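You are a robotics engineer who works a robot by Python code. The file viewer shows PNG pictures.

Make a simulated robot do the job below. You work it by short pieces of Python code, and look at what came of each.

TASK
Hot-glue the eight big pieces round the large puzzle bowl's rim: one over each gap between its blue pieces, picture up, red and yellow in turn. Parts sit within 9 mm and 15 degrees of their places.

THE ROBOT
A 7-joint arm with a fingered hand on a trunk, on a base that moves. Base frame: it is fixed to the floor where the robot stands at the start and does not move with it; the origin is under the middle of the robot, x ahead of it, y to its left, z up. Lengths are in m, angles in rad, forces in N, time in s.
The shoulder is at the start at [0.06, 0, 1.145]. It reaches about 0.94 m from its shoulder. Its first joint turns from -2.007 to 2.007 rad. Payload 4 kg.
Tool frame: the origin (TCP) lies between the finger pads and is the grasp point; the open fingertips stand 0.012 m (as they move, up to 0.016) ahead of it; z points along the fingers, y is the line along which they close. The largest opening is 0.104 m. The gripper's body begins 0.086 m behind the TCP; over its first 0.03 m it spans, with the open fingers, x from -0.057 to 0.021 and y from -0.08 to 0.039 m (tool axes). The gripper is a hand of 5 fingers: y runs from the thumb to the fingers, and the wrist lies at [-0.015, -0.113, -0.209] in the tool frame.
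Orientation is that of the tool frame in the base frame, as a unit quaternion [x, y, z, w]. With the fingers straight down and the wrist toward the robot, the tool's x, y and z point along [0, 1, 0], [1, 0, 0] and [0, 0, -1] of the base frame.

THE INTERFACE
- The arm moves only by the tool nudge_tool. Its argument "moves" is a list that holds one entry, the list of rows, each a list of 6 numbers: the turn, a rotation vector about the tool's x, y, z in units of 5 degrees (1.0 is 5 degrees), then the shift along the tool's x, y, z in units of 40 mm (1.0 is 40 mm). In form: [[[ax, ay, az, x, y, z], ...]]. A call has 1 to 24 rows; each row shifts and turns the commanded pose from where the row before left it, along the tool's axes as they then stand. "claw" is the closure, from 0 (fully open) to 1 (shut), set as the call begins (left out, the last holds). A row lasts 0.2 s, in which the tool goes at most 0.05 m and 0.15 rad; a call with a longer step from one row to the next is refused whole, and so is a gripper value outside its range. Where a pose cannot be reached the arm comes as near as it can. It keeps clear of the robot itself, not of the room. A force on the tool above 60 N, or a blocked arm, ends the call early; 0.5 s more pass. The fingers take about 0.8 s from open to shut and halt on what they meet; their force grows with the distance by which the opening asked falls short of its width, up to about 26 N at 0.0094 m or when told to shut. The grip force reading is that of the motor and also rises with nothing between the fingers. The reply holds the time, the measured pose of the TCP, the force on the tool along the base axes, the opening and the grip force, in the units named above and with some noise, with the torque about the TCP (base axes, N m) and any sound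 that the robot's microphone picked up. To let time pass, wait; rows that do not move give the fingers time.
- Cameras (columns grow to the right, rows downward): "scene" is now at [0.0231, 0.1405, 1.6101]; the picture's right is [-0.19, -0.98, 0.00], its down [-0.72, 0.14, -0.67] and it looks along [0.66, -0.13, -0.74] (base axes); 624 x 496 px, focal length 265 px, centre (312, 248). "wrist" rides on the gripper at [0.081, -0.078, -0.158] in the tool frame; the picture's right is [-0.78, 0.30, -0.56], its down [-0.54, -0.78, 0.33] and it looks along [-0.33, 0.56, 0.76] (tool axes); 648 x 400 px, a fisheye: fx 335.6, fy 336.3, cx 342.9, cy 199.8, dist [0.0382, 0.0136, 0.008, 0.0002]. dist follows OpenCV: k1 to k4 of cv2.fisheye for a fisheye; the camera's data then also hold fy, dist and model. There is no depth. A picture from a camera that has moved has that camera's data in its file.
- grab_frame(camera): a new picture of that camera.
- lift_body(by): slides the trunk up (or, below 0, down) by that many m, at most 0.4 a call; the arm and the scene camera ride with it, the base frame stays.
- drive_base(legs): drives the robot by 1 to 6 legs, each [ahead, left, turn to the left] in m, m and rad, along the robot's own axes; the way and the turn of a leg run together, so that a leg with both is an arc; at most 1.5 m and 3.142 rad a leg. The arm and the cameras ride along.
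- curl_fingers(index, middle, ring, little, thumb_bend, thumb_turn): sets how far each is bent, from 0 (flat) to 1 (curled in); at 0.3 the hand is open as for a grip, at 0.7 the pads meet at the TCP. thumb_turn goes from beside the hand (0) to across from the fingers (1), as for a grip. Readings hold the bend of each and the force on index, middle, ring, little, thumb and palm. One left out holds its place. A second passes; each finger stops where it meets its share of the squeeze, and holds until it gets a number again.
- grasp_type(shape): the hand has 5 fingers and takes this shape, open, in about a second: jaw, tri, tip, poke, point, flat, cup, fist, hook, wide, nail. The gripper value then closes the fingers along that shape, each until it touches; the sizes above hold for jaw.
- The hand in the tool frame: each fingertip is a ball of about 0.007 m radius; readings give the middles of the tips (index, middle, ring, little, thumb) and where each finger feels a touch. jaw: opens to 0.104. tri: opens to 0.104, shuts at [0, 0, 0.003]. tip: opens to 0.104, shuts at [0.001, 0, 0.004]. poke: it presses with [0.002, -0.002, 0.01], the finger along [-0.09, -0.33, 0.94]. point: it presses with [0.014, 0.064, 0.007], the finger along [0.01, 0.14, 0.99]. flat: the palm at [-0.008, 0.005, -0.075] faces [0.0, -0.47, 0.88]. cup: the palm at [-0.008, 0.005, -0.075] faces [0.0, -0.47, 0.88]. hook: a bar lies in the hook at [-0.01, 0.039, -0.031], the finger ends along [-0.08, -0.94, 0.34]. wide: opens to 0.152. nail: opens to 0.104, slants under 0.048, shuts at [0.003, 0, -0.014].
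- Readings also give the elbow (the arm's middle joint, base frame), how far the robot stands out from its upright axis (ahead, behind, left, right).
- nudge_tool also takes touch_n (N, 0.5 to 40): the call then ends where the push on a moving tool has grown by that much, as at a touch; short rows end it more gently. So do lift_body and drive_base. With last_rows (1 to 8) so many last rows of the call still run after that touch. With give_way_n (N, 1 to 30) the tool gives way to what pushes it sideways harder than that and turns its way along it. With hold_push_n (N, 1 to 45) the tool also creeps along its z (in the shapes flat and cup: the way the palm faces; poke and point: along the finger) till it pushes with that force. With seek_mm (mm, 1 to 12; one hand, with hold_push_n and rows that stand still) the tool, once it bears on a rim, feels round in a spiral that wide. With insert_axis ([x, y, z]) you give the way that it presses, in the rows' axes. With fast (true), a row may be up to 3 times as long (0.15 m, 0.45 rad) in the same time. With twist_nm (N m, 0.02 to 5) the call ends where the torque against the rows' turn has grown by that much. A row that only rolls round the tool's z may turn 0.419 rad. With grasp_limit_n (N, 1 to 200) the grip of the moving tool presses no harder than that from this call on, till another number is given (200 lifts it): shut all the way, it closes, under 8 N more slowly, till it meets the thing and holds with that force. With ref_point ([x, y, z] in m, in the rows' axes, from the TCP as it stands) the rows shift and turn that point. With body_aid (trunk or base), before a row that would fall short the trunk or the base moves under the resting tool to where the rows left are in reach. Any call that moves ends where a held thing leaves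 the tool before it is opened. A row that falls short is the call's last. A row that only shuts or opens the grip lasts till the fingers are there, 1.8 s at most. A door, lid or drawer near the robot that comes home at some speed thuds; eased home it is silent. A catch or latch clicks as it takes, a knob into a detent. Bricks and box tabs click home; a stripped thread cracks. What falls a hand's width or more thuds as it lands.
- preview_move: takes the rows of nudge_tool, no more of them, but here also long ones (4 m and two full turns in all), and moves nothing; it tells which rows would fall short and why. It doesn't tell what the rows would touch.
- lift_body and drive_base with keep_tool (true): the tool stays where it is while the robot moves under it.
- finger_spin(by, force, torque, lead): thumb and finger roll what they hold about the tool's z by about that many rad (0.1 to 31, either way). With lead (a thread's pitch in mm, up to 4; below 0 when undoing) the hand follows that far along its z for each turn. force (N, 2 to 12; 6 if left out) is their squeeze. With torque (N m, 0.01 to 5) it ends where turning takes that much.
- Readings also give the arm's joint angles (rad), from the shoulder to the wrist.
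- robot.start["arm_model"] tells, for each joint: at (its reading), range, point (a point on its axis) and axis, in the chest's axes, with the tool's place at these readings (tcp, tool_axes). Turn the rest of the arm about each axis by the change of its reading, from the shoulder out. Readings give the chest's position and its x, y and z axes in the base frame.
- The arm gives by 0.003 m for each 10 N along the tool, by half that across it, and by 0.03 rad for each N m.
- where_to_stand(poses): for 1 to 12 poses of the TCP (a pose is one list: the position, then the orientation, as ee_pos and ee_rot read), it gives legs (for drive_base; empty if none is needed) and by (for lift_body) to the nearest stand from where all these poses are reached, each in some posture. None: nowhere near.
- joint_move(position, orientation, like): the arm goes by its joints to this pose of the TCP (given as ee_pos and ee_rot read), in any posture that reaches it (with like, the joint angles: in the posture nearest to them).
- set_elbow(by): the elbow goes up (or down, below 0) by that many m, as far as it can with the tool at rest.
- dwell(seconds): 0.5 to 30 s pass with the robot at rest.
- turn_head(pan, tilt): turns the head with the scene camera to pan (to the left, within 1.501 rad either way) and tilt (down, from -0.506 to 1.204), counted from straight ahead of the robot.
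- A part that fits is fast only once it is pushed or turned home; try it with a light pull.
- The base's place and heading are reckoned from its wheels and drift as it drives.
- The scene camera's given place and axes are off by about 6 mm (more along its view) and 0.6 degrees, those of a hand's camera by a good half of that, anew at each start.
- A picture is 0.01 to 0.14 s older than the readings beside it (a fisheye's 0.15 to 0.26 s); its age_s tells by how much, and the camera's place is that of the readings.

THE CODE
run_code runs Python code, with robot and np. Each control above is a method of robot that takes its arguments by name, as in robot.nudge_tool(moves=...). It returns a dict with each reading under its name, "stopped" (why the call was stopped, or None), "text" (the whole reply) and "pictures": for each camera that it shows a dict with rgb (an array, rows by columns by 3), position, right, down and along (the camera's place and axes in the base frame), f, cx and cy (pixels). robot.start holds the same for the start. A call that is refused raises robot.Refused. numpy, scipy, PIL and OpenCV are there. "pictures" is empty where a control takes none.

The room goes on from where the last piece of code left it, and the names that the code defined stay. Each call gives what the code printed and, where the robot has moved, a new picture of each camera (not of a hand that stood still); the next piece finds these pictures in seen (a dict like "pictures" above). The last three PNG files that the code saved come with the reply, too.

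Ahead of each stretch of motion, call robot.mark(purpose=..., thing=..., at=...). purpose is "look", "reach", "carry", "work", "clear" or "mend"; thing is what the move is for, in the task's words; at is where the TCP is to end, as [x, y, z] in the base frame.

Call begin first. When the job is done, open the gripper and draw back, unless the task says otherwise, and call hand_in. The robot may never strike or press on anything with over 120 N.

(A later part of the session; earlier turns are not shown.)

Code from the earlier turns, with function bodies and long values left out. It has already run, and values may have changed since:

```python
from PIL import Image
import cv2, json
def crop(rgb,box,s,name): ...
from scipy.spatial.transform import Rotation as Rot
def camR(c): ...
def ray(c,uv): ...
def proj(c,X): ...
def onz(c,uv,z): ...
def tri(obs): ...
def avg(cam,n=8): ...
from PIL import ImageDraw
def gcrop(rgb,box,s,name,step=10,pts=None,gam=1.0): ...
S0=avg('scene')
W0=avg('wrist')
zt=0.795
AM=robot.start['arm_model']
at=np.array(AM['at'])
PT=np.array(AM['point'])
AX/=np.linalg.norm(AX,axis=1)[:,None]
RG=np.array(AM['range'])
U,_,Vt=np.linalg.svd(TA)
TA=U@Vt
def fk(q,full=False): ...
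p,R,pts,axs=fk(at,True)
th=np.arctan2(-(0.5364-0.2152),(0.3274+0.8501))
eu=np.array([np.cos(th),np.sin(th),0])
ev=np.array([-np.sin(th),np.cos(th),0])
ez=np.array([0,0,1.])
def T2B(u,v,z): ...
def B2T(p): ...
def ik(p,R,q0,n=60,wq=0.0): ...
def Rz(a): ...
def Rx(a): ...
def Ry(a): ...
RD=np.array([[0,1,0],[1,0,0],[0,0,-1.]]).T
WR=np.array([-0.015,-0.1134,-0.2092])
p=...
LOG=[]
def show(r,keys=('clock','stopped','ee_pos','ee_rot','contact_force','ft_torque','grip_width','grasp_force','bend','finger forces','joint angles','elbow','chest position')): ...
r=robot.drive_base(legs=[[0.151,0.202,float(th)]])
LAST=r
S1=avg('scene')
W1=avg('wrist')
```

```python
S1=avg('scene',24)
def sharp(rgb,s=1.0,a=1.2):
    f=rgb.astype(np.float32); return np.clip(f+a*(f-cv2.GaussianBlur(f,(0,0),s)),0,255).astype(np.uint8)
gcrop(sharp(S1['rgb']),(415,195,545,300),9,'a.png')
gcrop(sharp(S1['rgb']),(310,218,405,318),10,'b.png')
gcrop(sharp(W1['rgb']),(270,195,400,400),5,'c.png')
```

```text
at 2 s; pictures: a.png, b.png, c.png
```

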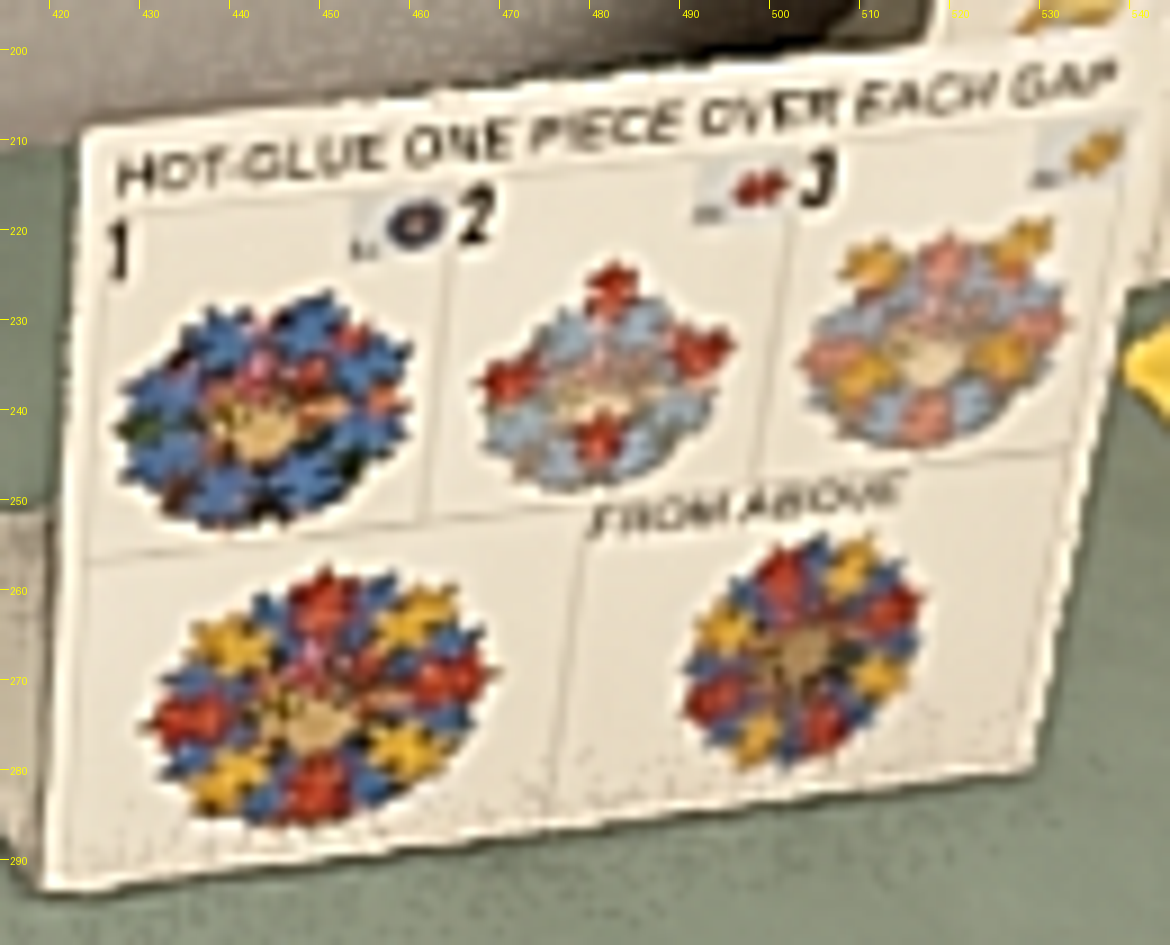

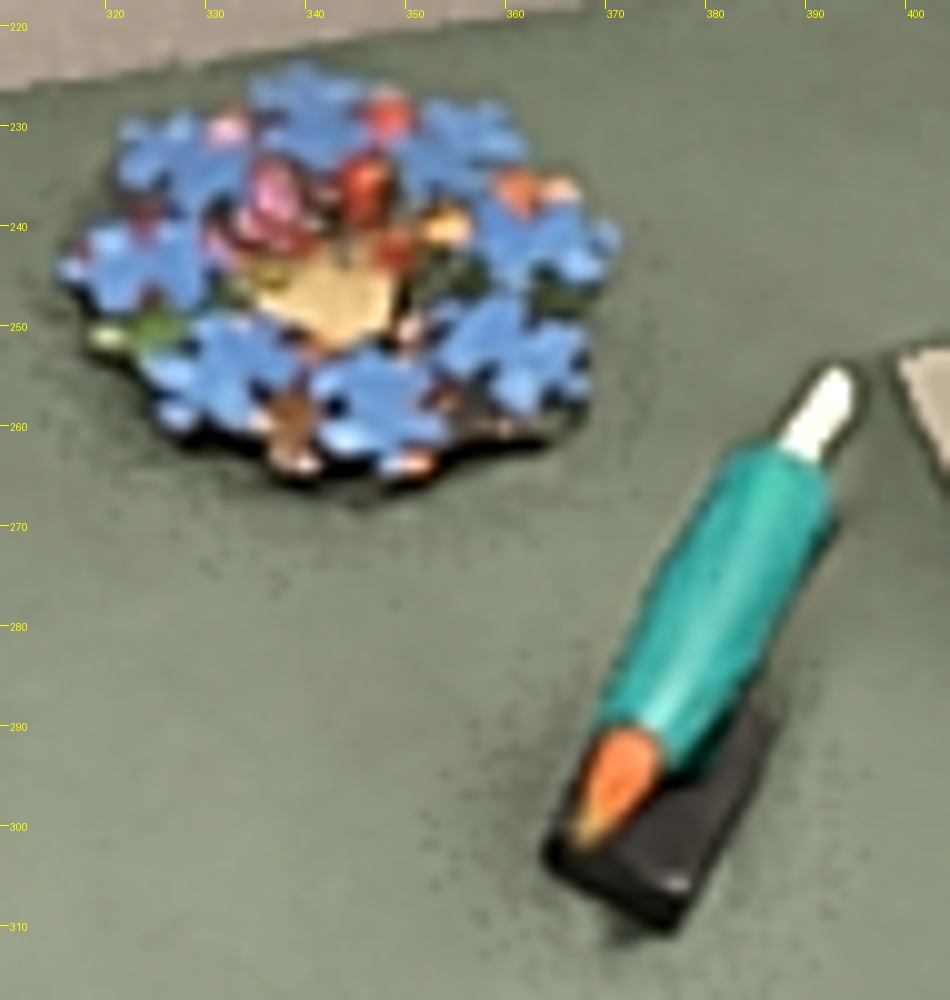

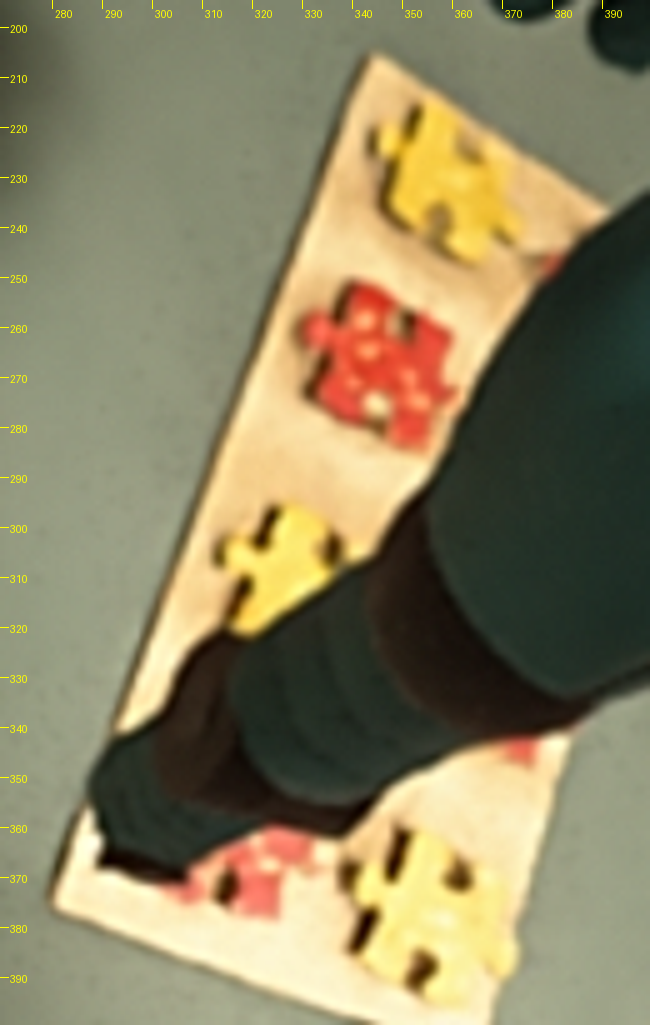

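```python
RTB=np.stack([eu,ev,ez],1)   # table-frame -> base
def camT(c):
    d=dict(c)
    for k in ['position','right','down','along']: d[k]=RTB.T@np.array(c[k])
    return d
def pose(r=None):
    r=r or LAST
    return RTB.T@np.array(r['ee_pos']), RTB.T@Rot.from_quat(r['ee_rot']).as_matrix()
def Rd(yaw): return Rz(yaw)@RD
def mkrows(way,start=None,ds=0.04,da=0.13):
    p,R=start or pose(); rows=[]
    for w in way:
        p1,R1=np.array(w[0],float),w[1]; s=w[2] if len(w)>2 else ds
        rv=Rot.from_matrix(R.T@R1).as_rotvec()
        n=max(1,int(np.ceil(max(np.linalg.norm(p1-p)/s,np.linalg.norm(rv)/da)-1e-9)))
        dp=(p1-p)/n
        for i in range(n):
            rows.append(list(np.degrees(rv/n)/5)+list(R.T@dp/0.04))
            R=R@Rot.from_rotvec(rv/n).as_matrix()
        p=p1;R=R1
    return [[float(x) for x in r_] for r_ in rows]
def brief(r):
    p,R=pose(r)
    F=RTB.T@np.array(r['contact_force'])
    print(f"t={r['clock']} stop={r['stopped']} p={p} ypr={Rot.from_matrix(R@RD.T).as_euler('ZYX',degrees=True).round(1)} F={F.round(1)} w={r['grip_width']} gf={r['grasp_force']} bend={r['bend']} ff={r['finger forces']}\n   q={r['joint angles']} elbow={RTB.T@np.array(r['elbow'])} chest={RTB.T@np.array(r['chest position'])}")
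    extra=[l for l in r['text'].split('\n') if not any(l.startswith(k) for k in list(r.keys()))]
    if extra: print('   >>',extra)
def go(way,ds=0.04,da=0.13,quiet=False,**kw):
    global LAST
    rows=mkrows(way,ds=ds,da=da)
    while rows:
        n=len(rows) if len(rows)<=24 else int(np.ceil(len(rows)/np.ceil(len(rows)/24)))
        r=robot.nudge_tool(moves=[rows[:n]],**kw); LAST=r; LOG.append(r); rows=rows[n:]
        if r['stopped']: break
    if not quiet: brief(r)
    p,R=pose()
    print('   err mm',((p-np.array(way[-1][0]))*1000).round(1),'deg',np.degrees(Rot.from_matrix(R@way[-1][1].T).as_rotvec()).round(2))
    return r
def mark(purpose,thing,p): robot.mark(purpose=purpose,thing=thing,at=[float(x) for x in RTB@np.array(p,float)])
def prev(way,start=None,**k):
    r=robot.preview_move(moves=[mkrows(way,start=start,**k)]); return r['text']
S0T,W0T,S1T,W1T=map(camT,(S0,W0,S1,W1))
p,R=pose(); CP=R.T@(W1T['position']-p); CR=R.T@camR(W1T); print(CP,CR)
def wcam(p,R):
    c=dict(W1T); c['position']=p+R@CP; M=R@CR; c['right'],c['down'],c['along']=M.T; return c
HAND=np.array([(348,178),(365,158),(385,147),(425,133),(445,130),(500,160),(560,215),(600,252),(648,240),(648,400),(520,400),(512,385),(475,345),(458,302),(385,337),(345,358),(305,372),(288,365),(292,345),(310,322),(350,295),(375,255),(410,225),(440,215),(420,203),(392,208),(370,198),(350,185)])
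for n,a,b in [('tip',(327.5,268.5),(367.3,302.5)),('stick',(369.5,236.5),(393.2,254.7)),('batt near bottom',(345,285),(376,311)),('blue knob L',(311,219.5),(315.7,244.3)),('blue knob R',(363.5,225),(371.5,241.3)),('card fl',(391,281),(419,293.5)),('card tl',(405,198),(423.5,208.7)),('card fr',(514,293),(529,280))]:
    print(n,tri([(S0T,a),(S1T,b)]))
def preview_view(p,R):
    c=wcam(np.array(p,float),R); im=np.full((400,648,3),200,np.uint8)
    def poly(X,col,cl=True): cv2.polylines(im,[proj(c,X).round().astype(np.int32)],cl,col,2)
    a=np.linspace(0,6.283,30)
    poly(np.c_[0.824+0.11*np.cos(a),0.095+0.11*np.sin(a),0*a+0.85],(0,0,255))
    poly(np.c_[0.824+0.05*np.cos(a),0.095+0.05*np.sin(a),0*a+0.85],(0,0,255))
    for u in (0.62,0.70,0.78,0.86):
        for v in (0.42,0.5): poly(np.c_[u+0.025*np.cos(a),v+0.03*np.sin(a),0*a+0.81],(255,0,0))
    poly(np.linspace([0.511,0.129,0.94],[0.665,-0.016,0.94],8),(0,160,160),False);poly(np.linspace([0.6,0.03,0.94],[0.61,0.02,0.8],8),(0,160,160),False)
    cv2.fillPoly(im,[HAND.astype(np.int32)],(60,60,60)); return im
ims=[preview_view((0.72,0.36,0.96),Rd(0)),preview_view((0.76,0.30,0.97),Rd(20)),preview_view((0.83,0.05,0.97),Rd(30)),preview_view((0.80,0.0,1.0),Rd(30)),preview_view((0.70,0.02,1.05),Rd(47)),preview_view((0.59,0.05,1.05),Rd(47))]
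Image.fromarray(np.vstack([np.hstack(ims[i:i+2]) for i in (0,2,4)])).save('a.png')
```

```text
[ 0.0803 -0.0794 -0.158 ] [[-0.7763 -0.536  -0.3318]
 [ 0.2973 -0.7754  0.5571]
 [-0.5559  0.3338  0.7613]]
tip (array([0.5   , 0.129 , 0.9553]), [array([ 0.1, -0.1]), array([-0.1,  0.1])])
stick (array([ 0.6524, -0.0126,  0.9562]), [array([ 0.2, -0.3]), array([-0.1,  0.3])])
batt near bottom (array([0.5402, 0.0609, 0.8133]), [array([-0.,  0.]), array([ 0., -0.])])
blue knob L (array([0.8376, 0.2062, 0.8572]), [array([ 0.1, -0.2]), array([-0.1,  0.3])])
blue knob R (array([ 0.8109, -0.0131,  0.8616]), [array([-0.2,  0.4]), array([ 0.2, -0.5])])
card fl (array([ 0.5719, -0.1085,  0.8158]), [array([ 0.4, -0.7]), array([-0.3,  0.8])])
card tl (array([ 0.7236, -0.1159,  1.0744]), [array([ 0.2, -0.4]), array([-0.2,  0.5])])
card fr (array([ 0.5504, -0.5339,  0.8152]), [array([ 0.1, -0.2]), array([-0.1,  0.2])])
at 2 s; pictures: a.png
```

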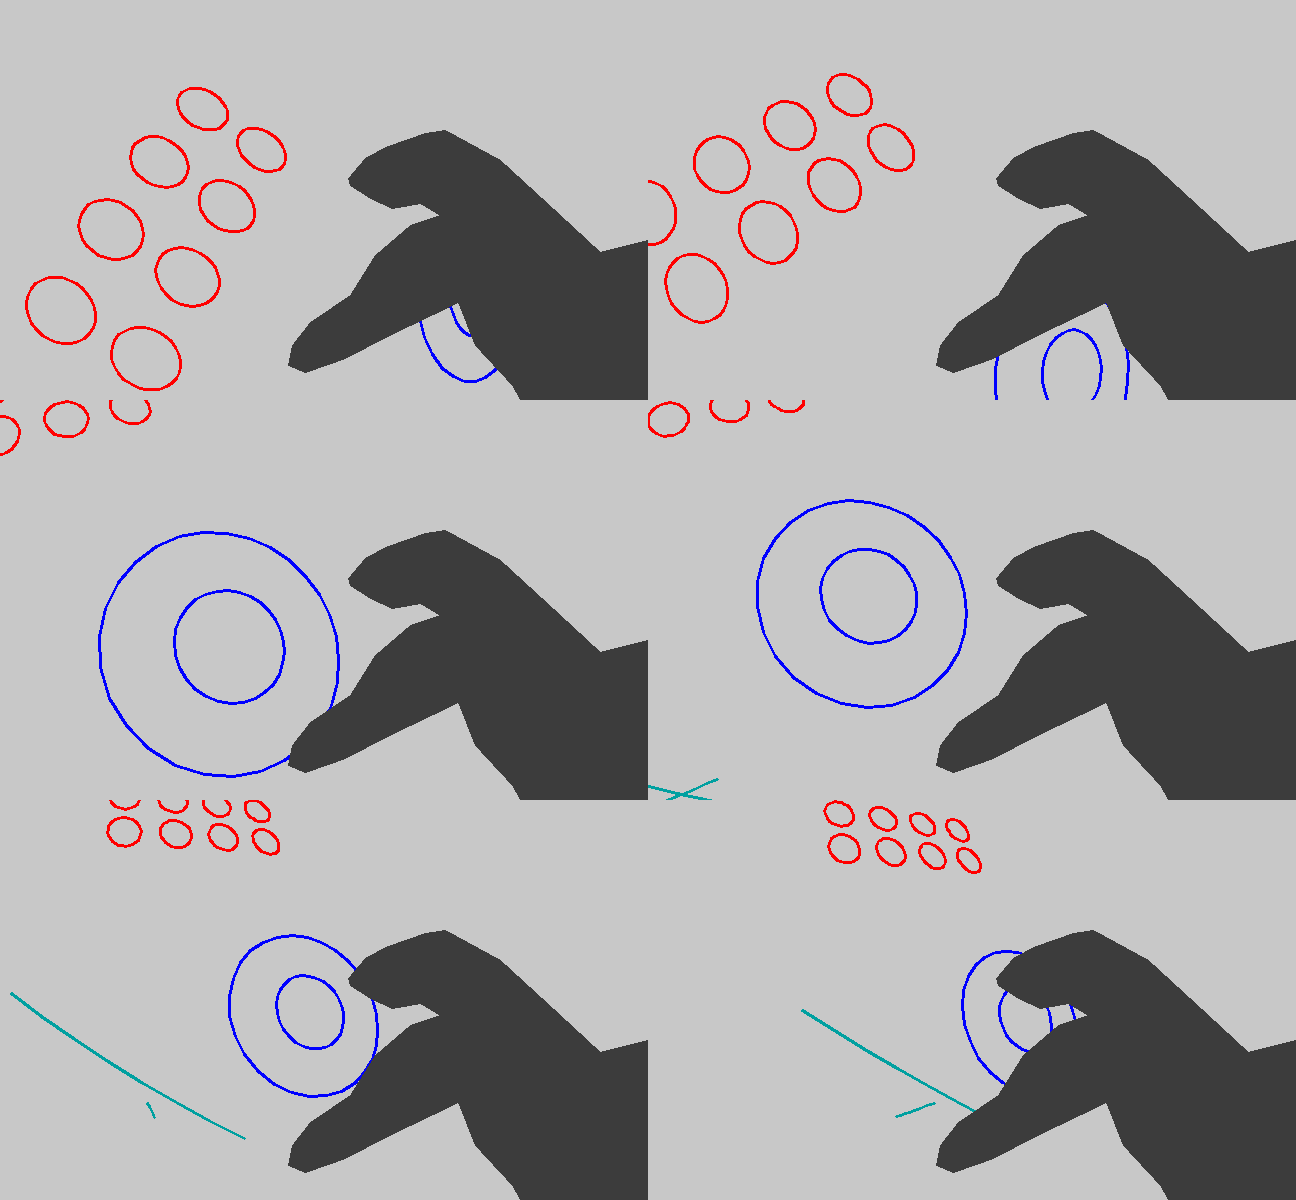

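```python
VW={};VS={};PW={}
def snap(name,n=6,scene=False):
    VW[name]=camT(avg('wrist',n)); PW[name]=pose()
    if scene: VS[name]=camT(avg('scene',n))
    return VW[name]
VW['1']=W1T;PW['1']=pose();VS['1']=S1T
tgt=((0.715,0.365,0.97),Rd(5))
print(prev([tgt]))
mark('look','big pieces on the tray',tgt[0])
go([tgt])
c=snap('tray',scene=True)
gcrop(sharp(c['rgb']),(0,50,330,400),3.4,'a.png',20)
```

```text
every row is in reach
fingertips at the last pose, as now bent (base frame): [[0.843, 0.159, 0.968], [0.841, 0.142, 0.967], [0.838, 0.125, 0.971], [0.833, 0.111, 0.99], [0.727, 0.174, 0.969]]
t=5.2 stop=None p=[0.715  0.3622 0.97  ] ypr=[ 4.9  0.1 -0.1] F=[-0.1  0.4  0.1] w=0.1036 gf=0.0 bend=[0.3, 0.3, 0.3, 0.3, 0.3, 0.97] ff=[0.0, 0.1, 0.0, 0.0, 0.1, 0.1]
   q=[-0.475, 0.602, -0.251, 1.801, 0.049, 0.119, 0.18] elbow=[0.3614 0.3098 1.4309] chest=[0.1262 0.2208 1.1453]
   err mm [-0.  -2.8  0. ] deg [-0.09  0.07 -0.13]
at 5 s; pictures: scene, wrist, a.png
```

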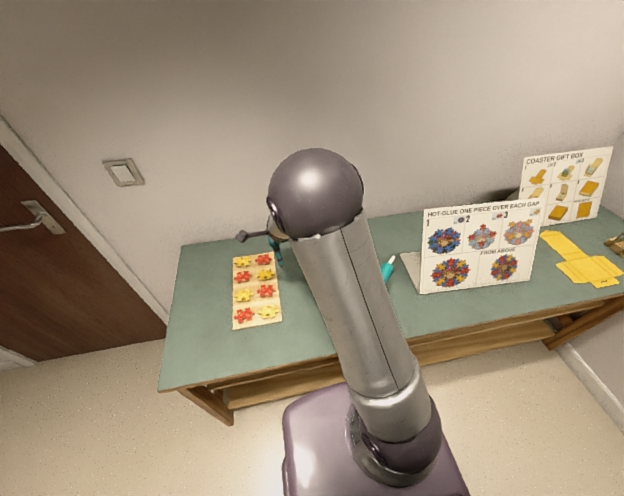

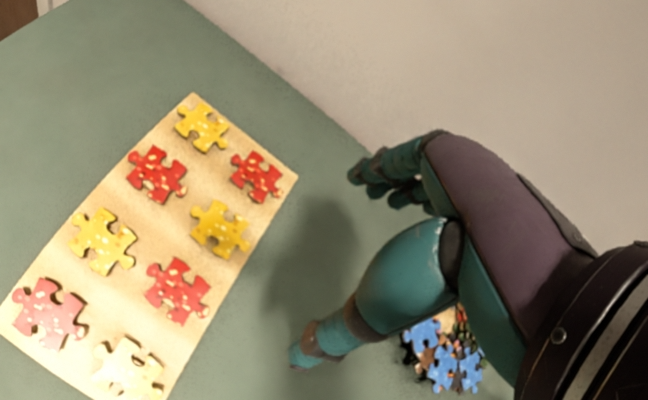

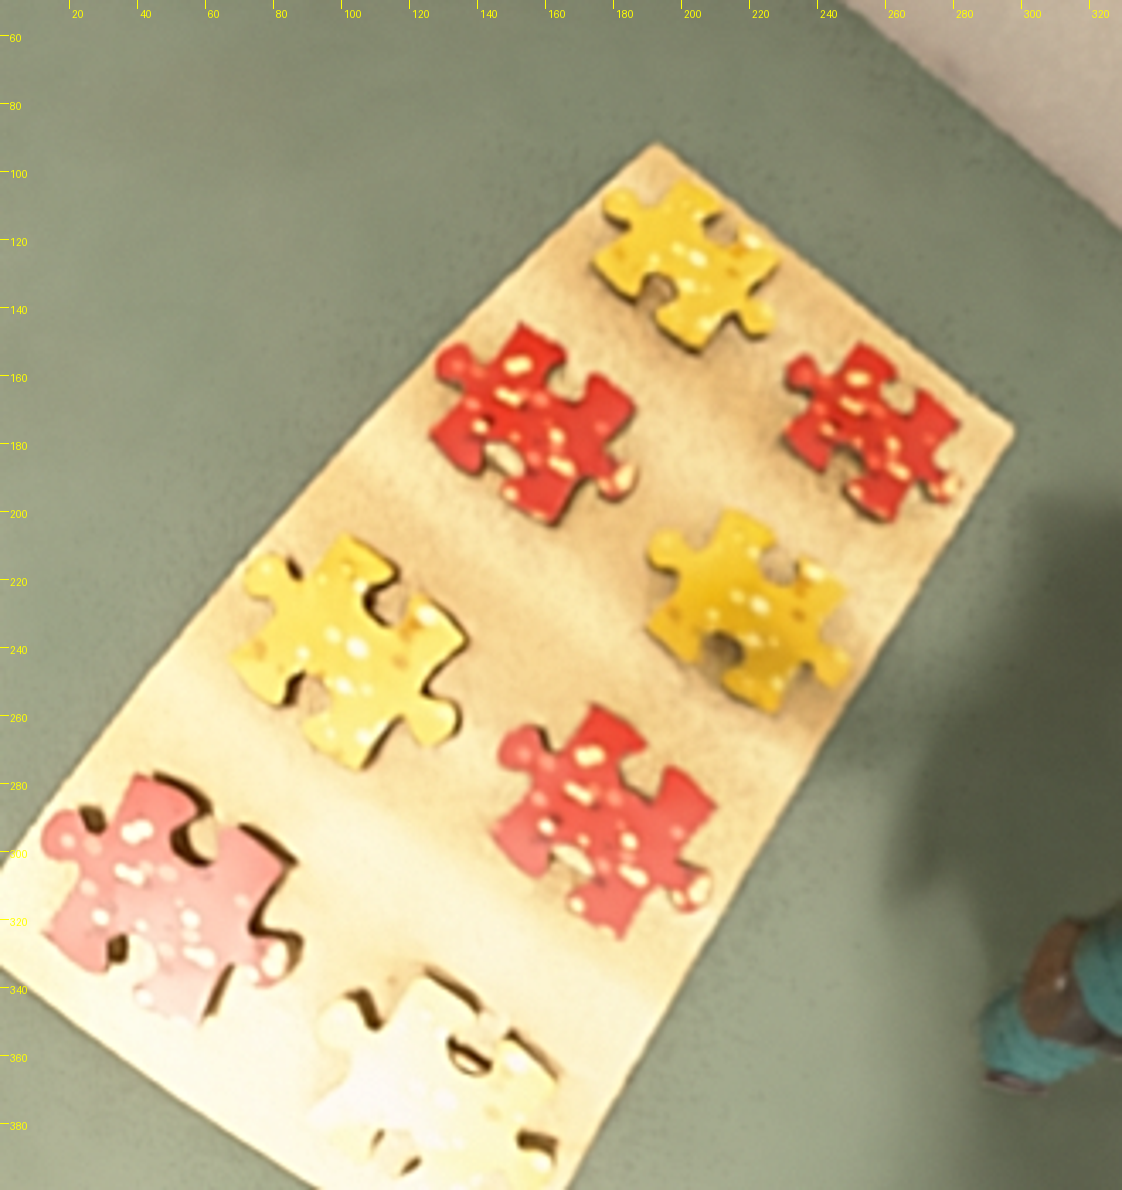

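```python
tgt=((0.825,0.05,0.97),Rd(25))
print(prev([tgt]))
mark('look','puzzle bowl rim',tgt[0])
go([tgt])
c=snap('bowl',scene=True)
gcrop(sharp(c['rgb']),(70,100,370,400),3.8,'a.png',20)
```

```text
every row is in reach
fingertips at the last pose, as now bent (base frame): [[0.866, -0.151, 0.967], [0.87, -0.167, 0.966], [0.873, -0.184, 0.97], [0.874, -0.199, 0.989], [0.752, -0.177, 0.968]]
t=8.3 stop=None p=[0.8257 0.0521 0.9705] ypr=[25.4 -0.2  0.1] F=[-0.3 -0.3 -0.1] w=0.1036 gf=0.1 bend=[0.3, 0.3, 0.3, 0.3, 0.3, 0.97] ff=[0.0, 0.1, 0.0, 0.0, 0.0, 0.0]
   q=[0.752, 1.052, 0.7, 1.136, -0.136, 0.646, -0.845] elbow=[0.4052 0.01   1.3184] chest=[0.1266 0.2194 1.1449]
   err mm [0.7 2.1 0.5] deg [ 0.21 -0.1   0.4 ]
at 8 s; pictures: scene, wrist, a.png
```

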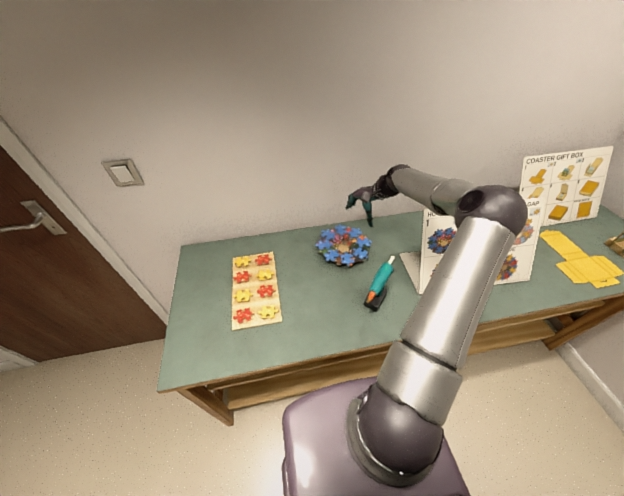

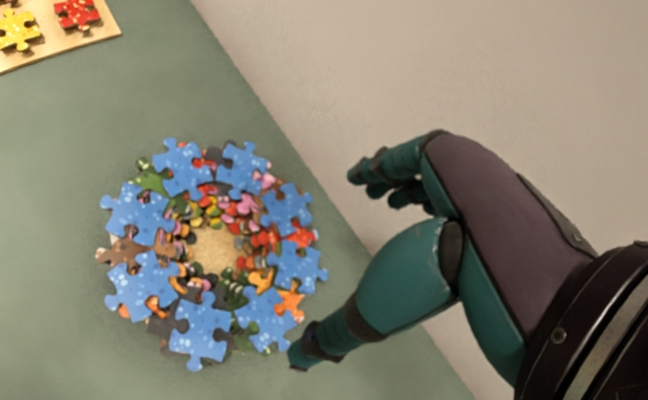

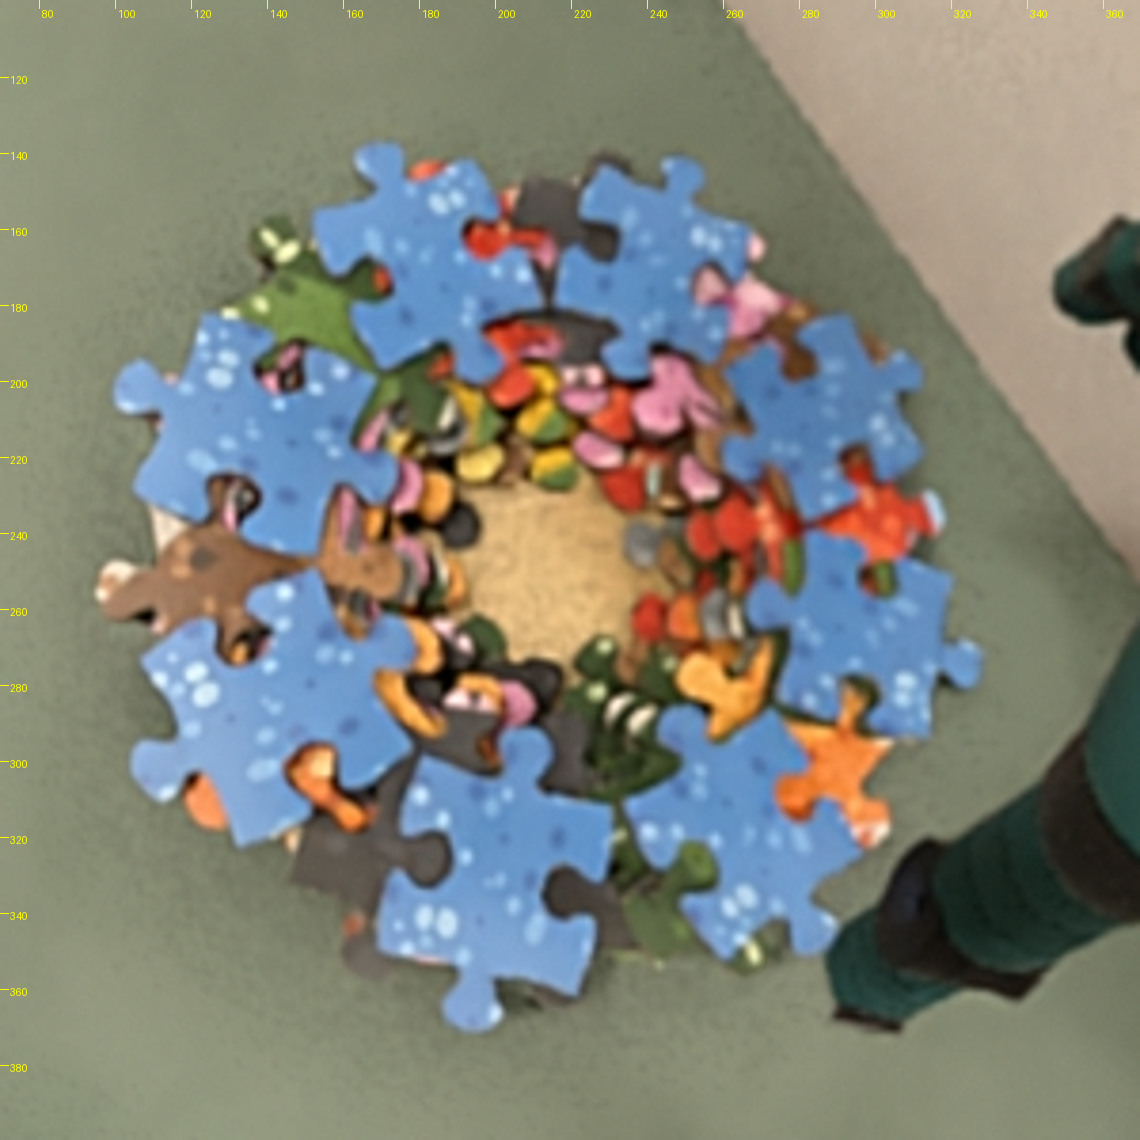

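```python
def rect(c,z,u0,u1,v0,v1,res=0.00025):
    # top view: up = +u, left = +v
    us=np.arange(u1,u0,-res);vs=np.arange(v1,v0,-res)
    Ug,Vg=np.meshgrid(us,vs,indexing='ij')
    px=proj(c,np.c_[Ug.ravel(),Vg.ravel(),np.full(Ug.size,z)]).reshape(Ug.shape+(2,)).astype(np.float32)
    return cv2.remap(c['rgb'],px[...,0],px[...,1],cv2.INTER_CUBIC)
def rsave(im,u0,u1,v0,v1,res,name,step=0.02,polys=(),pts=()):
    I=Image.fromarray(im);d=ImageDraw.Draw(I)
    for u in np.arange(np.ceil(u0/step)*step,u1,step):
        y=(u1-u)/res; d.line([(0,y),(10,y)],fill=(255,255,255)); d.text((12,y-5),f'{u:.2f}',fill=(255,255,255))
    for v in np.arange(np.ceil(v0/step)*step,v1,step):
        x=(v1-v)/res; d.line([(x,0),(x,10)],fill=(255,255,255)); d.text((x-10,12),f'{v:.2f}',fill=(255,255,255))
    for P_ in polys:
        P_=np.array(P_); xy=[((v1-a[1])/res,(u1-a[0])/res) for a in P_]; d.line(xy+xy[:1],fill=(255,0,255))
    for a in pts:
        x,y=(v1-a[1])/res,(u1-a[0])/res; d.ellipse([x-3,y-3,x+3,y+3],fill=(0,255,0))
    if name: I.save(name)
    return I
B=(0.70,0.95,-0.03,0.22)
rsave(rect(VW['bowl'],0.86,*B),*B,0.00025,'a.png')
TB=(0.55,0.93,0.34,0.57)
rsave(rect(VW['tray'],0.82,*TB,0.00033),*TB,0.00033,'b.png')
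gcrop(sharp(VW['bowl']['rgb']),(0,0,140,90),7,'c.png',10)
```

```text
at 8 s; pictures: a.png, b.png, c.png
```

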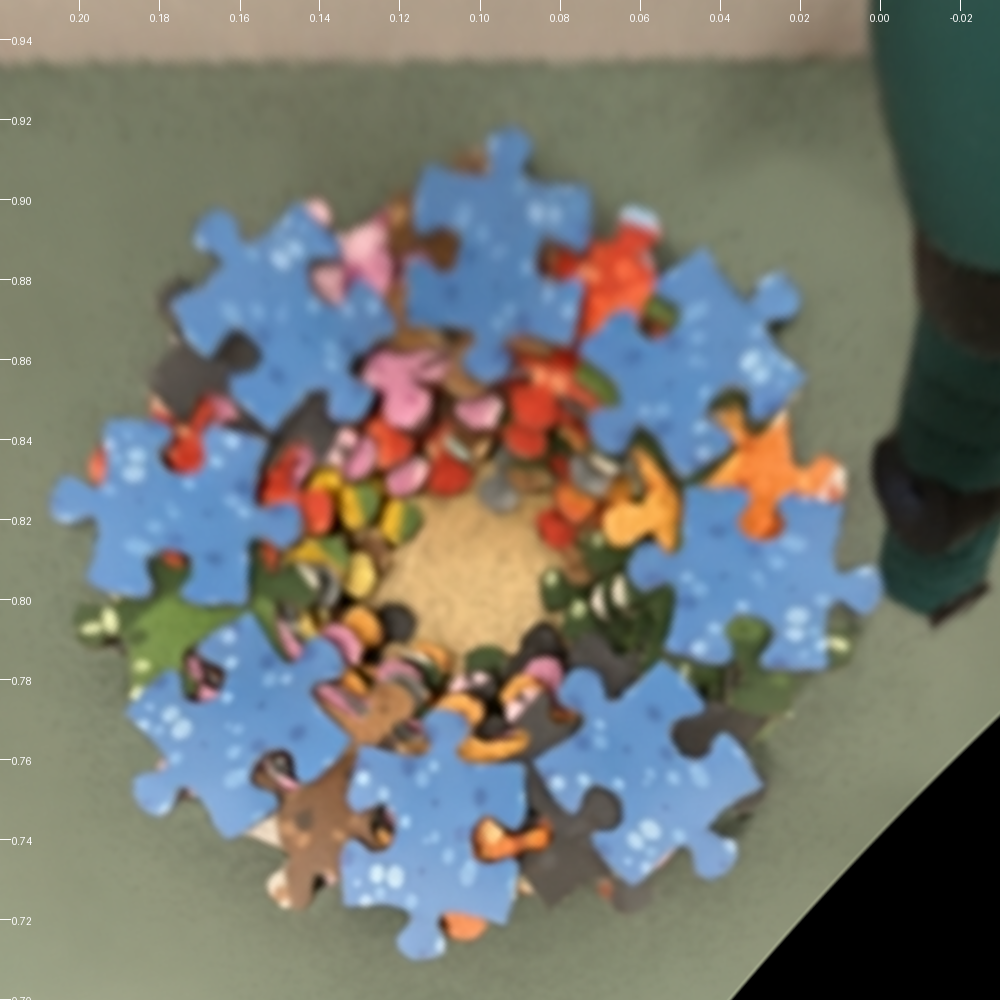

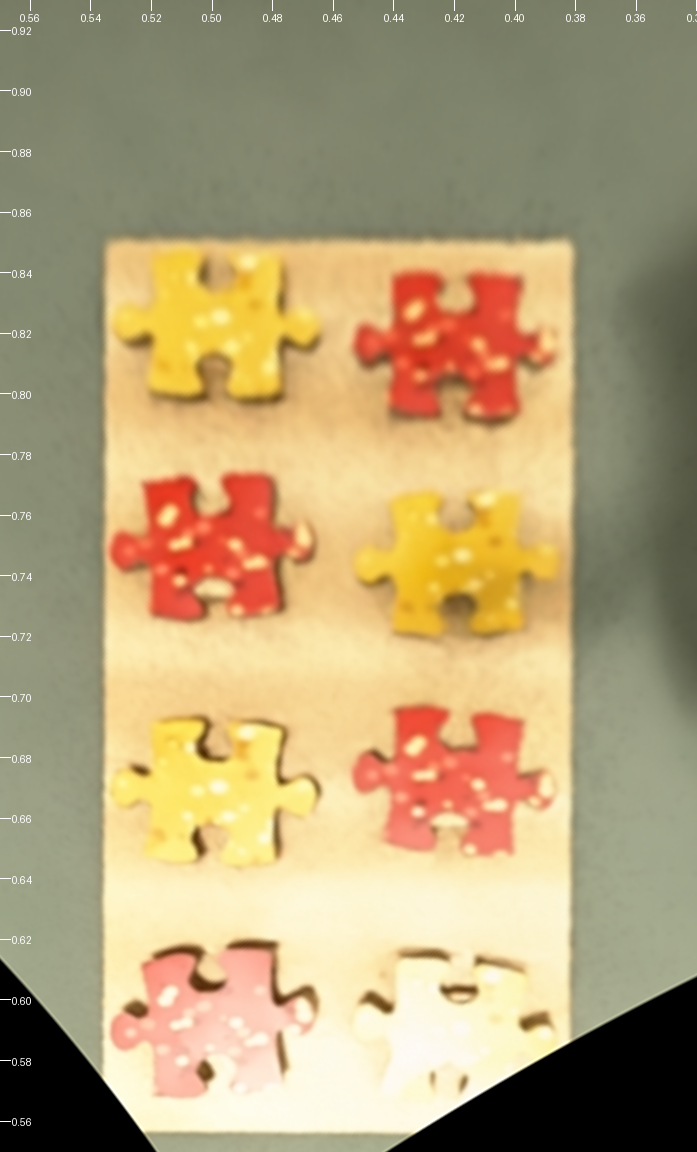

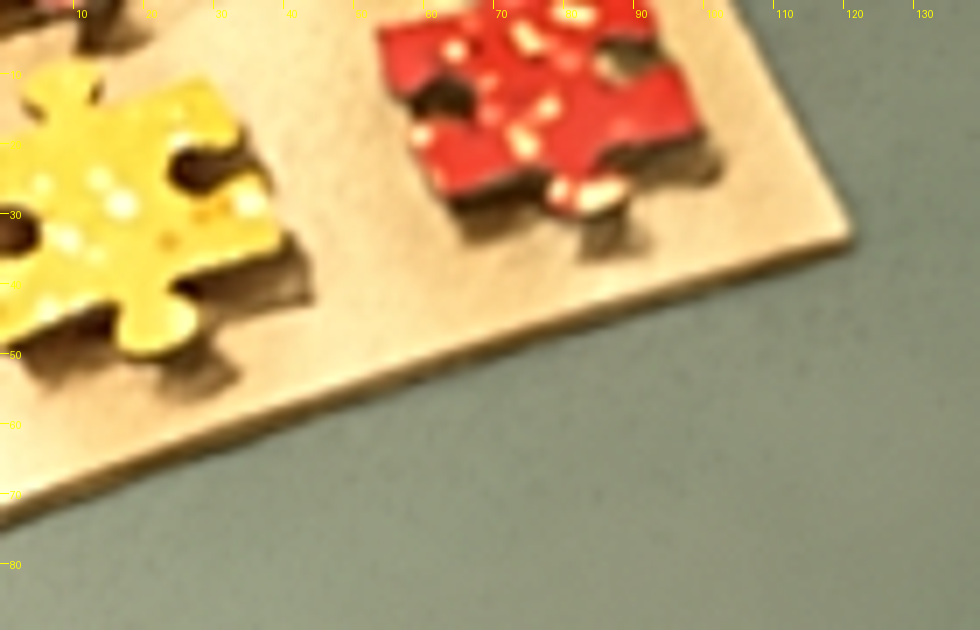

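```python
tgt=((0.585,0.05,1.05),Rd(47))
way=[((0.73,0.05,1.03),Rd(35)),tgt]
print(prev(way))
mark('reach','glue gun',tgt[0])
go(way)
c=snap('gun',scene=True)
gcrop(sharp(c['rgb']),(100,100,450,400),3.4,'a.png',20)
```

```text
every row is in reach
fingertips at the last pose, as now bent (base frame): [[0.623, -0.069, 1.046], [0.633, -0.083, 1.045], [0.642, -0.098, 1.049], [0.648, -0.111, 1.068], [0.527, -0.135, 1.047]]
t=10.6 stop=None p=[0.5844 0.0524 1.0509] ypr=[47.1  0.  -0.2] F=[ 0.4  0.6 -0.2] w=0.1036 gf=0.1 bend=[0.3, 0.3, 0.3, 0.3, 0.3, 0.97] ff=[0.1, 0.1, 0.0, 0.0, 0.0, 0.0]
   q=[1.478, 0.693, 1.124, 1.794, 0.017, 0.833, -1.354] elbow=[ 0.2031 -0.0074  1.4116] chest=[0.1256 0.2182 1.1446]
   err mm [-0.6  2.4  0.9] deg [-0.14 -0.08  0.1 ]
at 11 s; pictures: scene, wrist, a.png
```

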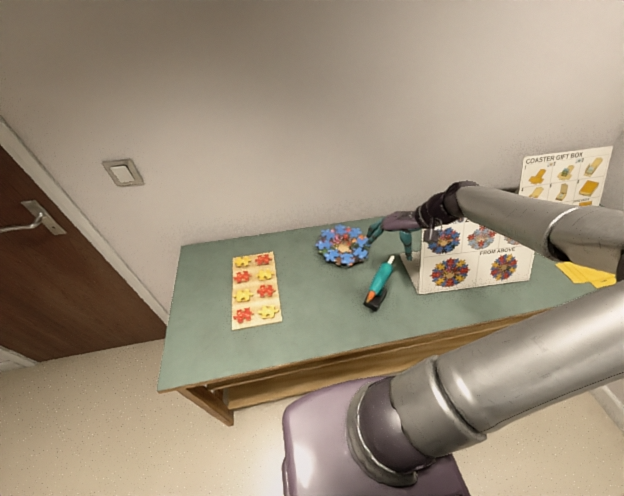

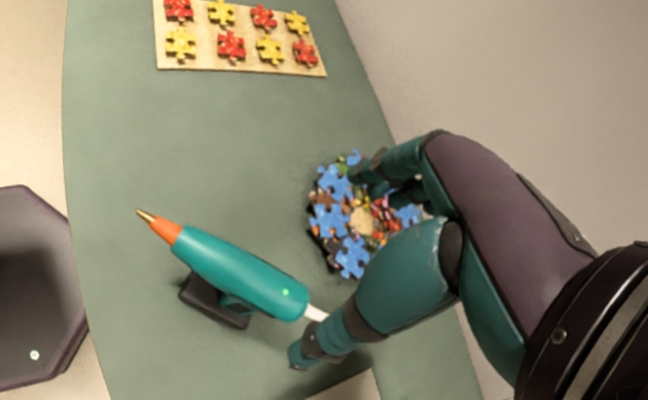

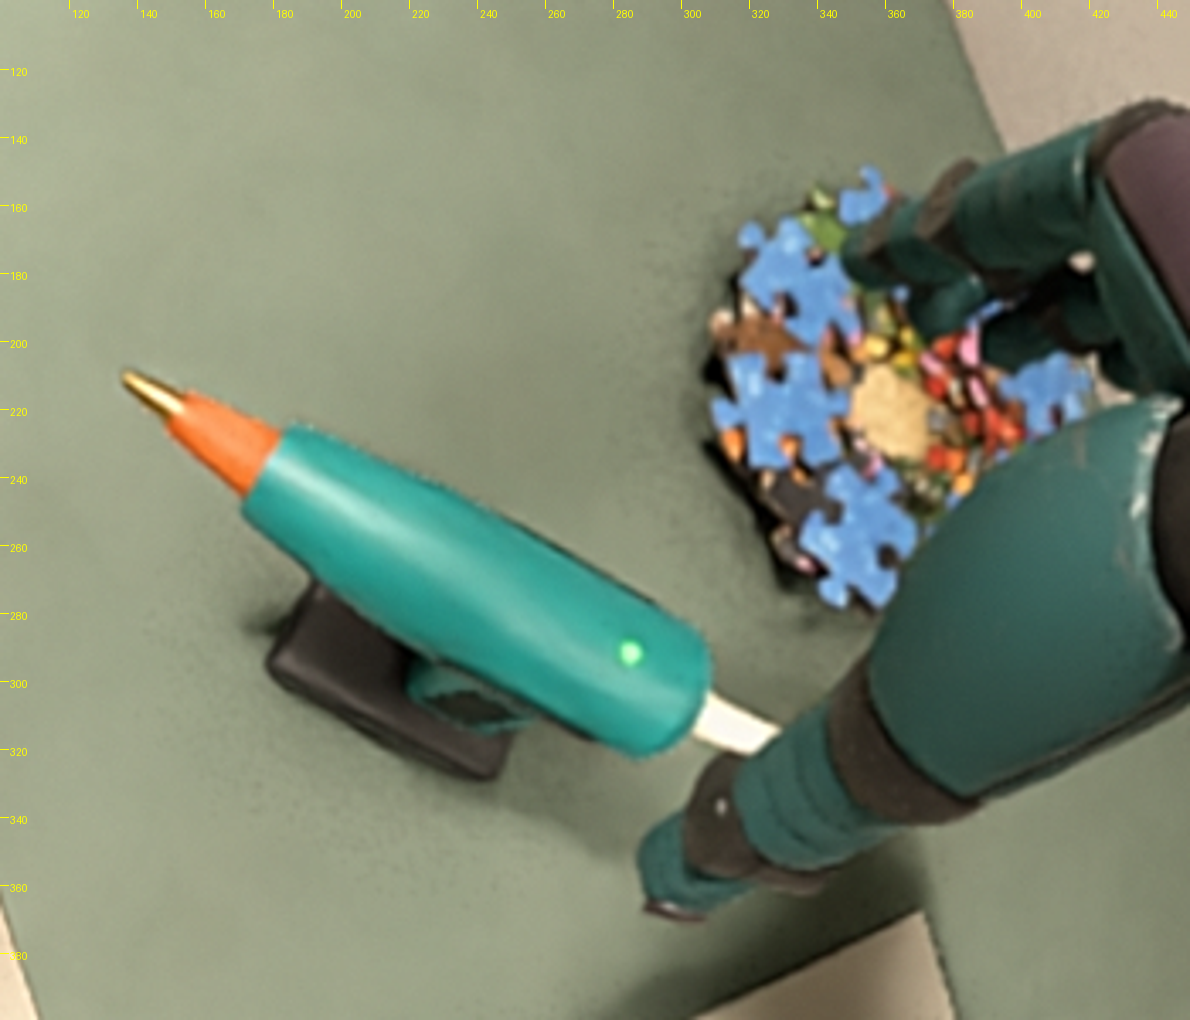

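```python
VW['0']=W0T; VS['0']=S0T
PC0=np.array([(0.823,0.498),(0.817,0.420),(0.750,0.500),(0.745,0.419),(0.669,0.499),(0.672,0.420),(0.594,0.500),(0.592,0.420)])
ang0=np.radians(-5.5+45*np.arange(8)); BL0=np.c_[0.814+0.0725*np.cos(ang0),0.1025+0.0725*np.sin(ang0)]
handmask=np.zeros((400,648),np.uint8);cv2.fillPoly(handmask,[HAND.astype(np.int32)],1);handmask=cv2.dilate(handmask,np.ones((7,7)))
def feat(im):
    f=im.astype(np.float32); s=f.sum(2,keepdims=True)+30
    return np.concatenate([f/s*600,],2)
def match(cref,c,X,h=0.03,sr=0.03,res=0.0005,blur=1.0):
    a=rect(cref,X[2],X[0]-h,X[0]+h-1e-9,X[1]-h,X[1]+h-1e-9,res); H=h+sr
    b=rect(c,X[2],X[0]-H,X[0]+H,X[1]-H,X[1]+H,res)
    a=cv2.GaussianBlur(feat(a),(0,0),blur); b=feat(b)
    m=cv2.matchTemplate(b,a,cv2.TM_CCOEFF_NORMED); _,s,_,(x,y)=cv2.minMaxLoc(m)
    if not(0<x<m.shape[1]-1 and 0<y<m.shape[0]-1): return None,0
    dx=0.5*(m[y,x-1]-m[y,x+1])/(m[y,x-1]-2*m[y,x]+m[y,x+1]); dy=0.5*(m[y-1,x]-m[y+1,x])/(m[y-1,x]-2*m[y,x]+m[y+1,x])
    Y=np.array([X[0]+sr-(y+dy)*res,X[1]+sr-(x+dx)*res,X[2]])
    return proj(c,Y)[0],s
def visible(c,X,h=0.022):
    P_=proj(c,[X+np.array([a,b,0]) for a in(-h,0,h) for b in (-h,0,h)])
    Hh,Ww=c['rgb'].shape[:2]
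    if (P_<0).any() or (P_[:,0]>Ww-1).any() or (P_[:,1]>Hh-1).any(): return False
    if c.get('model')=='fisheye': return not handmask[P_[:,1].astype(int),P_[:,0].astype(int)].any()
    return True
OBS=[];X0={}
for nm,arr,z,ref in [('p',PC0,0.82,'tray'),('b',BL0,0.86,'bowl')]:
    for i,xy in enumerate(arr):
        X=np.r_[xy,z]; X0[nm+str(i)]=X; OBS.append((nm+str(i),'W',ref,proj(VW[ref],X)[0]))
        for kind,D in (('W',VW),('S',{k:VS[k] for k in('0','1')})):
            for k,c in D.items():
                if kind=='W' and k==ref: continue
                if not visible(c,X): continue
                uv,s=match(VW[ref],c,X,h=0.03,sr=0.028,blur=2.5 if kind=='W' else 5)
                if s>0.6: OBS.append((nm+str(i),kind,k,uv)); print(nm,i,kind,k,round(s,2),(onz(c,uv,z)[0]-X)[:2]*1000)
```

```text
p 0 W 1 0.87 [1.0105 6.329 ]
p 0 W gun 0.67 [-2.0085  0.5117]
p 0 S 0 0.81 [18.9044 -3.1069]
p 0 S 1 0.85 [16.2081 -5.9663]
p 1 W gun 0.84 [-0.3616  4.7776]
p 1 S 0 0.9 [20.6791 -3.9597]
p 1 S 1 0.94 [18.2476 -6.4865]
p 2 W gun 0.88 [-0.4898  4.8817]
p 2 S 0 0.9 [20.8116 -2.8892]
p 2 S 1 0.94 [16.9589 -6.2167]
p 3 W gun 0.6 [-2.6497 -6.3453]
p 3 S 0 0.74 [18.9996 -7.5321]
p 3 S 1 0.79 [15.3155 -6.9223]
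p 4 S 0 0.68 [12.1476 -7.7762]
p 4 S 1 0.63 [11.1058 -7.578 ]
p 5 W gun 0.8 [-0.9514  3.4487]
p 5 S 0 0.87 [16.6815 -4.931 ]
p 5 S 1 0.91 [15.946  -6.8528]
p 6 S 0 0.65 [12.6504 -4.6449]
p 6 S 1 0.61 [ 8.2867 -7.3484]
b 0 S 0 0.85 [ 12.3083 -10.3945]
b 0 S 1 0.87 [12.8695 -8.5941]
b 1 S 0 0.9 [10.5886 -5.191 ]
b 1 S 1 0.92 [11.812  -3.6013]
b 2 S 0 0.83 [ 8.8651 -5.0594]
b 2 S 1 0.81 [10.0709 -4.0413]
b 3 S 0 0.86 [ 3.7045 -6.0441]
b 3 S 1 0.86 [ 6.4428 -3.9572]
b 4 W tray 0.85 [-8.5658 17.1152]
b 4 W gun 0.8 [-13.8869  -3.2553]
b 4 S 0 0.69 [ 4.2461 -8.3164]
b 4 S 1 0.69 [ 6.8227 -6.5114]
b 5 S 0 0.77 [  2.8433 -12.4973]
b 5 S 1 0.84 [ 5.949  -9.3034]
b 6 S 0 0.88 [  5.8707 -13.9501]
b 6 S 1 0.89 [  7.702  -10.1542]
b 7 S 0 0.91 [ 10.2995 -13.7288]
b 7 S 1 0.92 [ 10.767  -10.6684]
at 11 s; pictures: none, as the robot has not moved
```

```python
def montage(items,name,h=14,s=9,cols=4):
    ims=[]
    for c,uv,lab in items:
        x,y=int(round(uv[0])),int(round(uv[1]))
        I=gcrop(c['rgb'],(x-h,y-h,x+h,y+h),s,'/tmp/t.png',5,pts=[uv]); ImageDraw.Draw(I).text((30,2*h*s-14),lab,fill=(255,255,255)); ims.append(I)
    W_=ims[0].width; M=Image.new('RGB',(W_*cols,W_*((len(ims)+cols-1)//cols)))
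    for i,I in enumerate(ims): M.paste(I,(W_*(i%cols),W_*(i//cols)))
    M.save(name)
MAN=[('tFL','W','0',(386.5,128.5)),('tFL','W','1',(344,204.5)),('tFL','W','tray',(192.5,91)),('tFL','S','0',(239.7,216.5)),('tFL','S','1',(233,256.7)),
('tFR','W','tray',(298.5,176)),('tFR','W','bowl',(121.5,33)),('tFR','W','gun',(326.5,75)),('tFR','S','0',(274.7,218.5)),('tFR','S','1',(274,251.3)),
('tNL','W','0',(309.7,216.5)),('tNL','W','1',(279.5,375.7)),('tNL','S','0',(219.2,271.2)),('tNL','S','1',(232.3,329.5)),
('tNR','W','gun',(157,68)),('tNR','S','0',(261.3,273.6)),('tNR','S','1',(282.7,320.7)),
('tip','W','gun',(135.5,209.7)),('tip','S','0',(327.3,268.6)),('tip','S','1',(367.2,302.7)),('tip','W','0',(500,388.5)),
('led','W','gun',(285.2,291.5)),('led','S','0',(357.2,243.3)),
('tabFL','W','0',(347,46.5)),('tabFL','W','1',(272.5,97)),('tabFL','S','0',(203.7,200.5)),('tabFL','S','bowl',(181,245)),('tabNL','W','0',(157,177)),('tabNL','S','bowl',(158.5,389.5))]
def cam(kind,k): return (VW if kind=='W' else VS)[k]
montage([(cam(a,b),uv,f'{n} {a}{b}') for n,a,b,uv in MAN[:15]],'a.png',cols=5)
montage([(cam(a,b),uv,f'{n} {a}{b}') for n,a,b,uv in MAN[15:]],'b.png',cols=5)
c=VW['gun'];p,R=PW['gun']; tips=np.array(LAST['fingertips'])
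gcrop(c['rgb'],(270,140,460,390),4.5,'c.png',20,pts=proj(c,p+tips@R.T),gam=0.6)
```

```text
at 11 s; pictures: t.png, b.png, c.png
```

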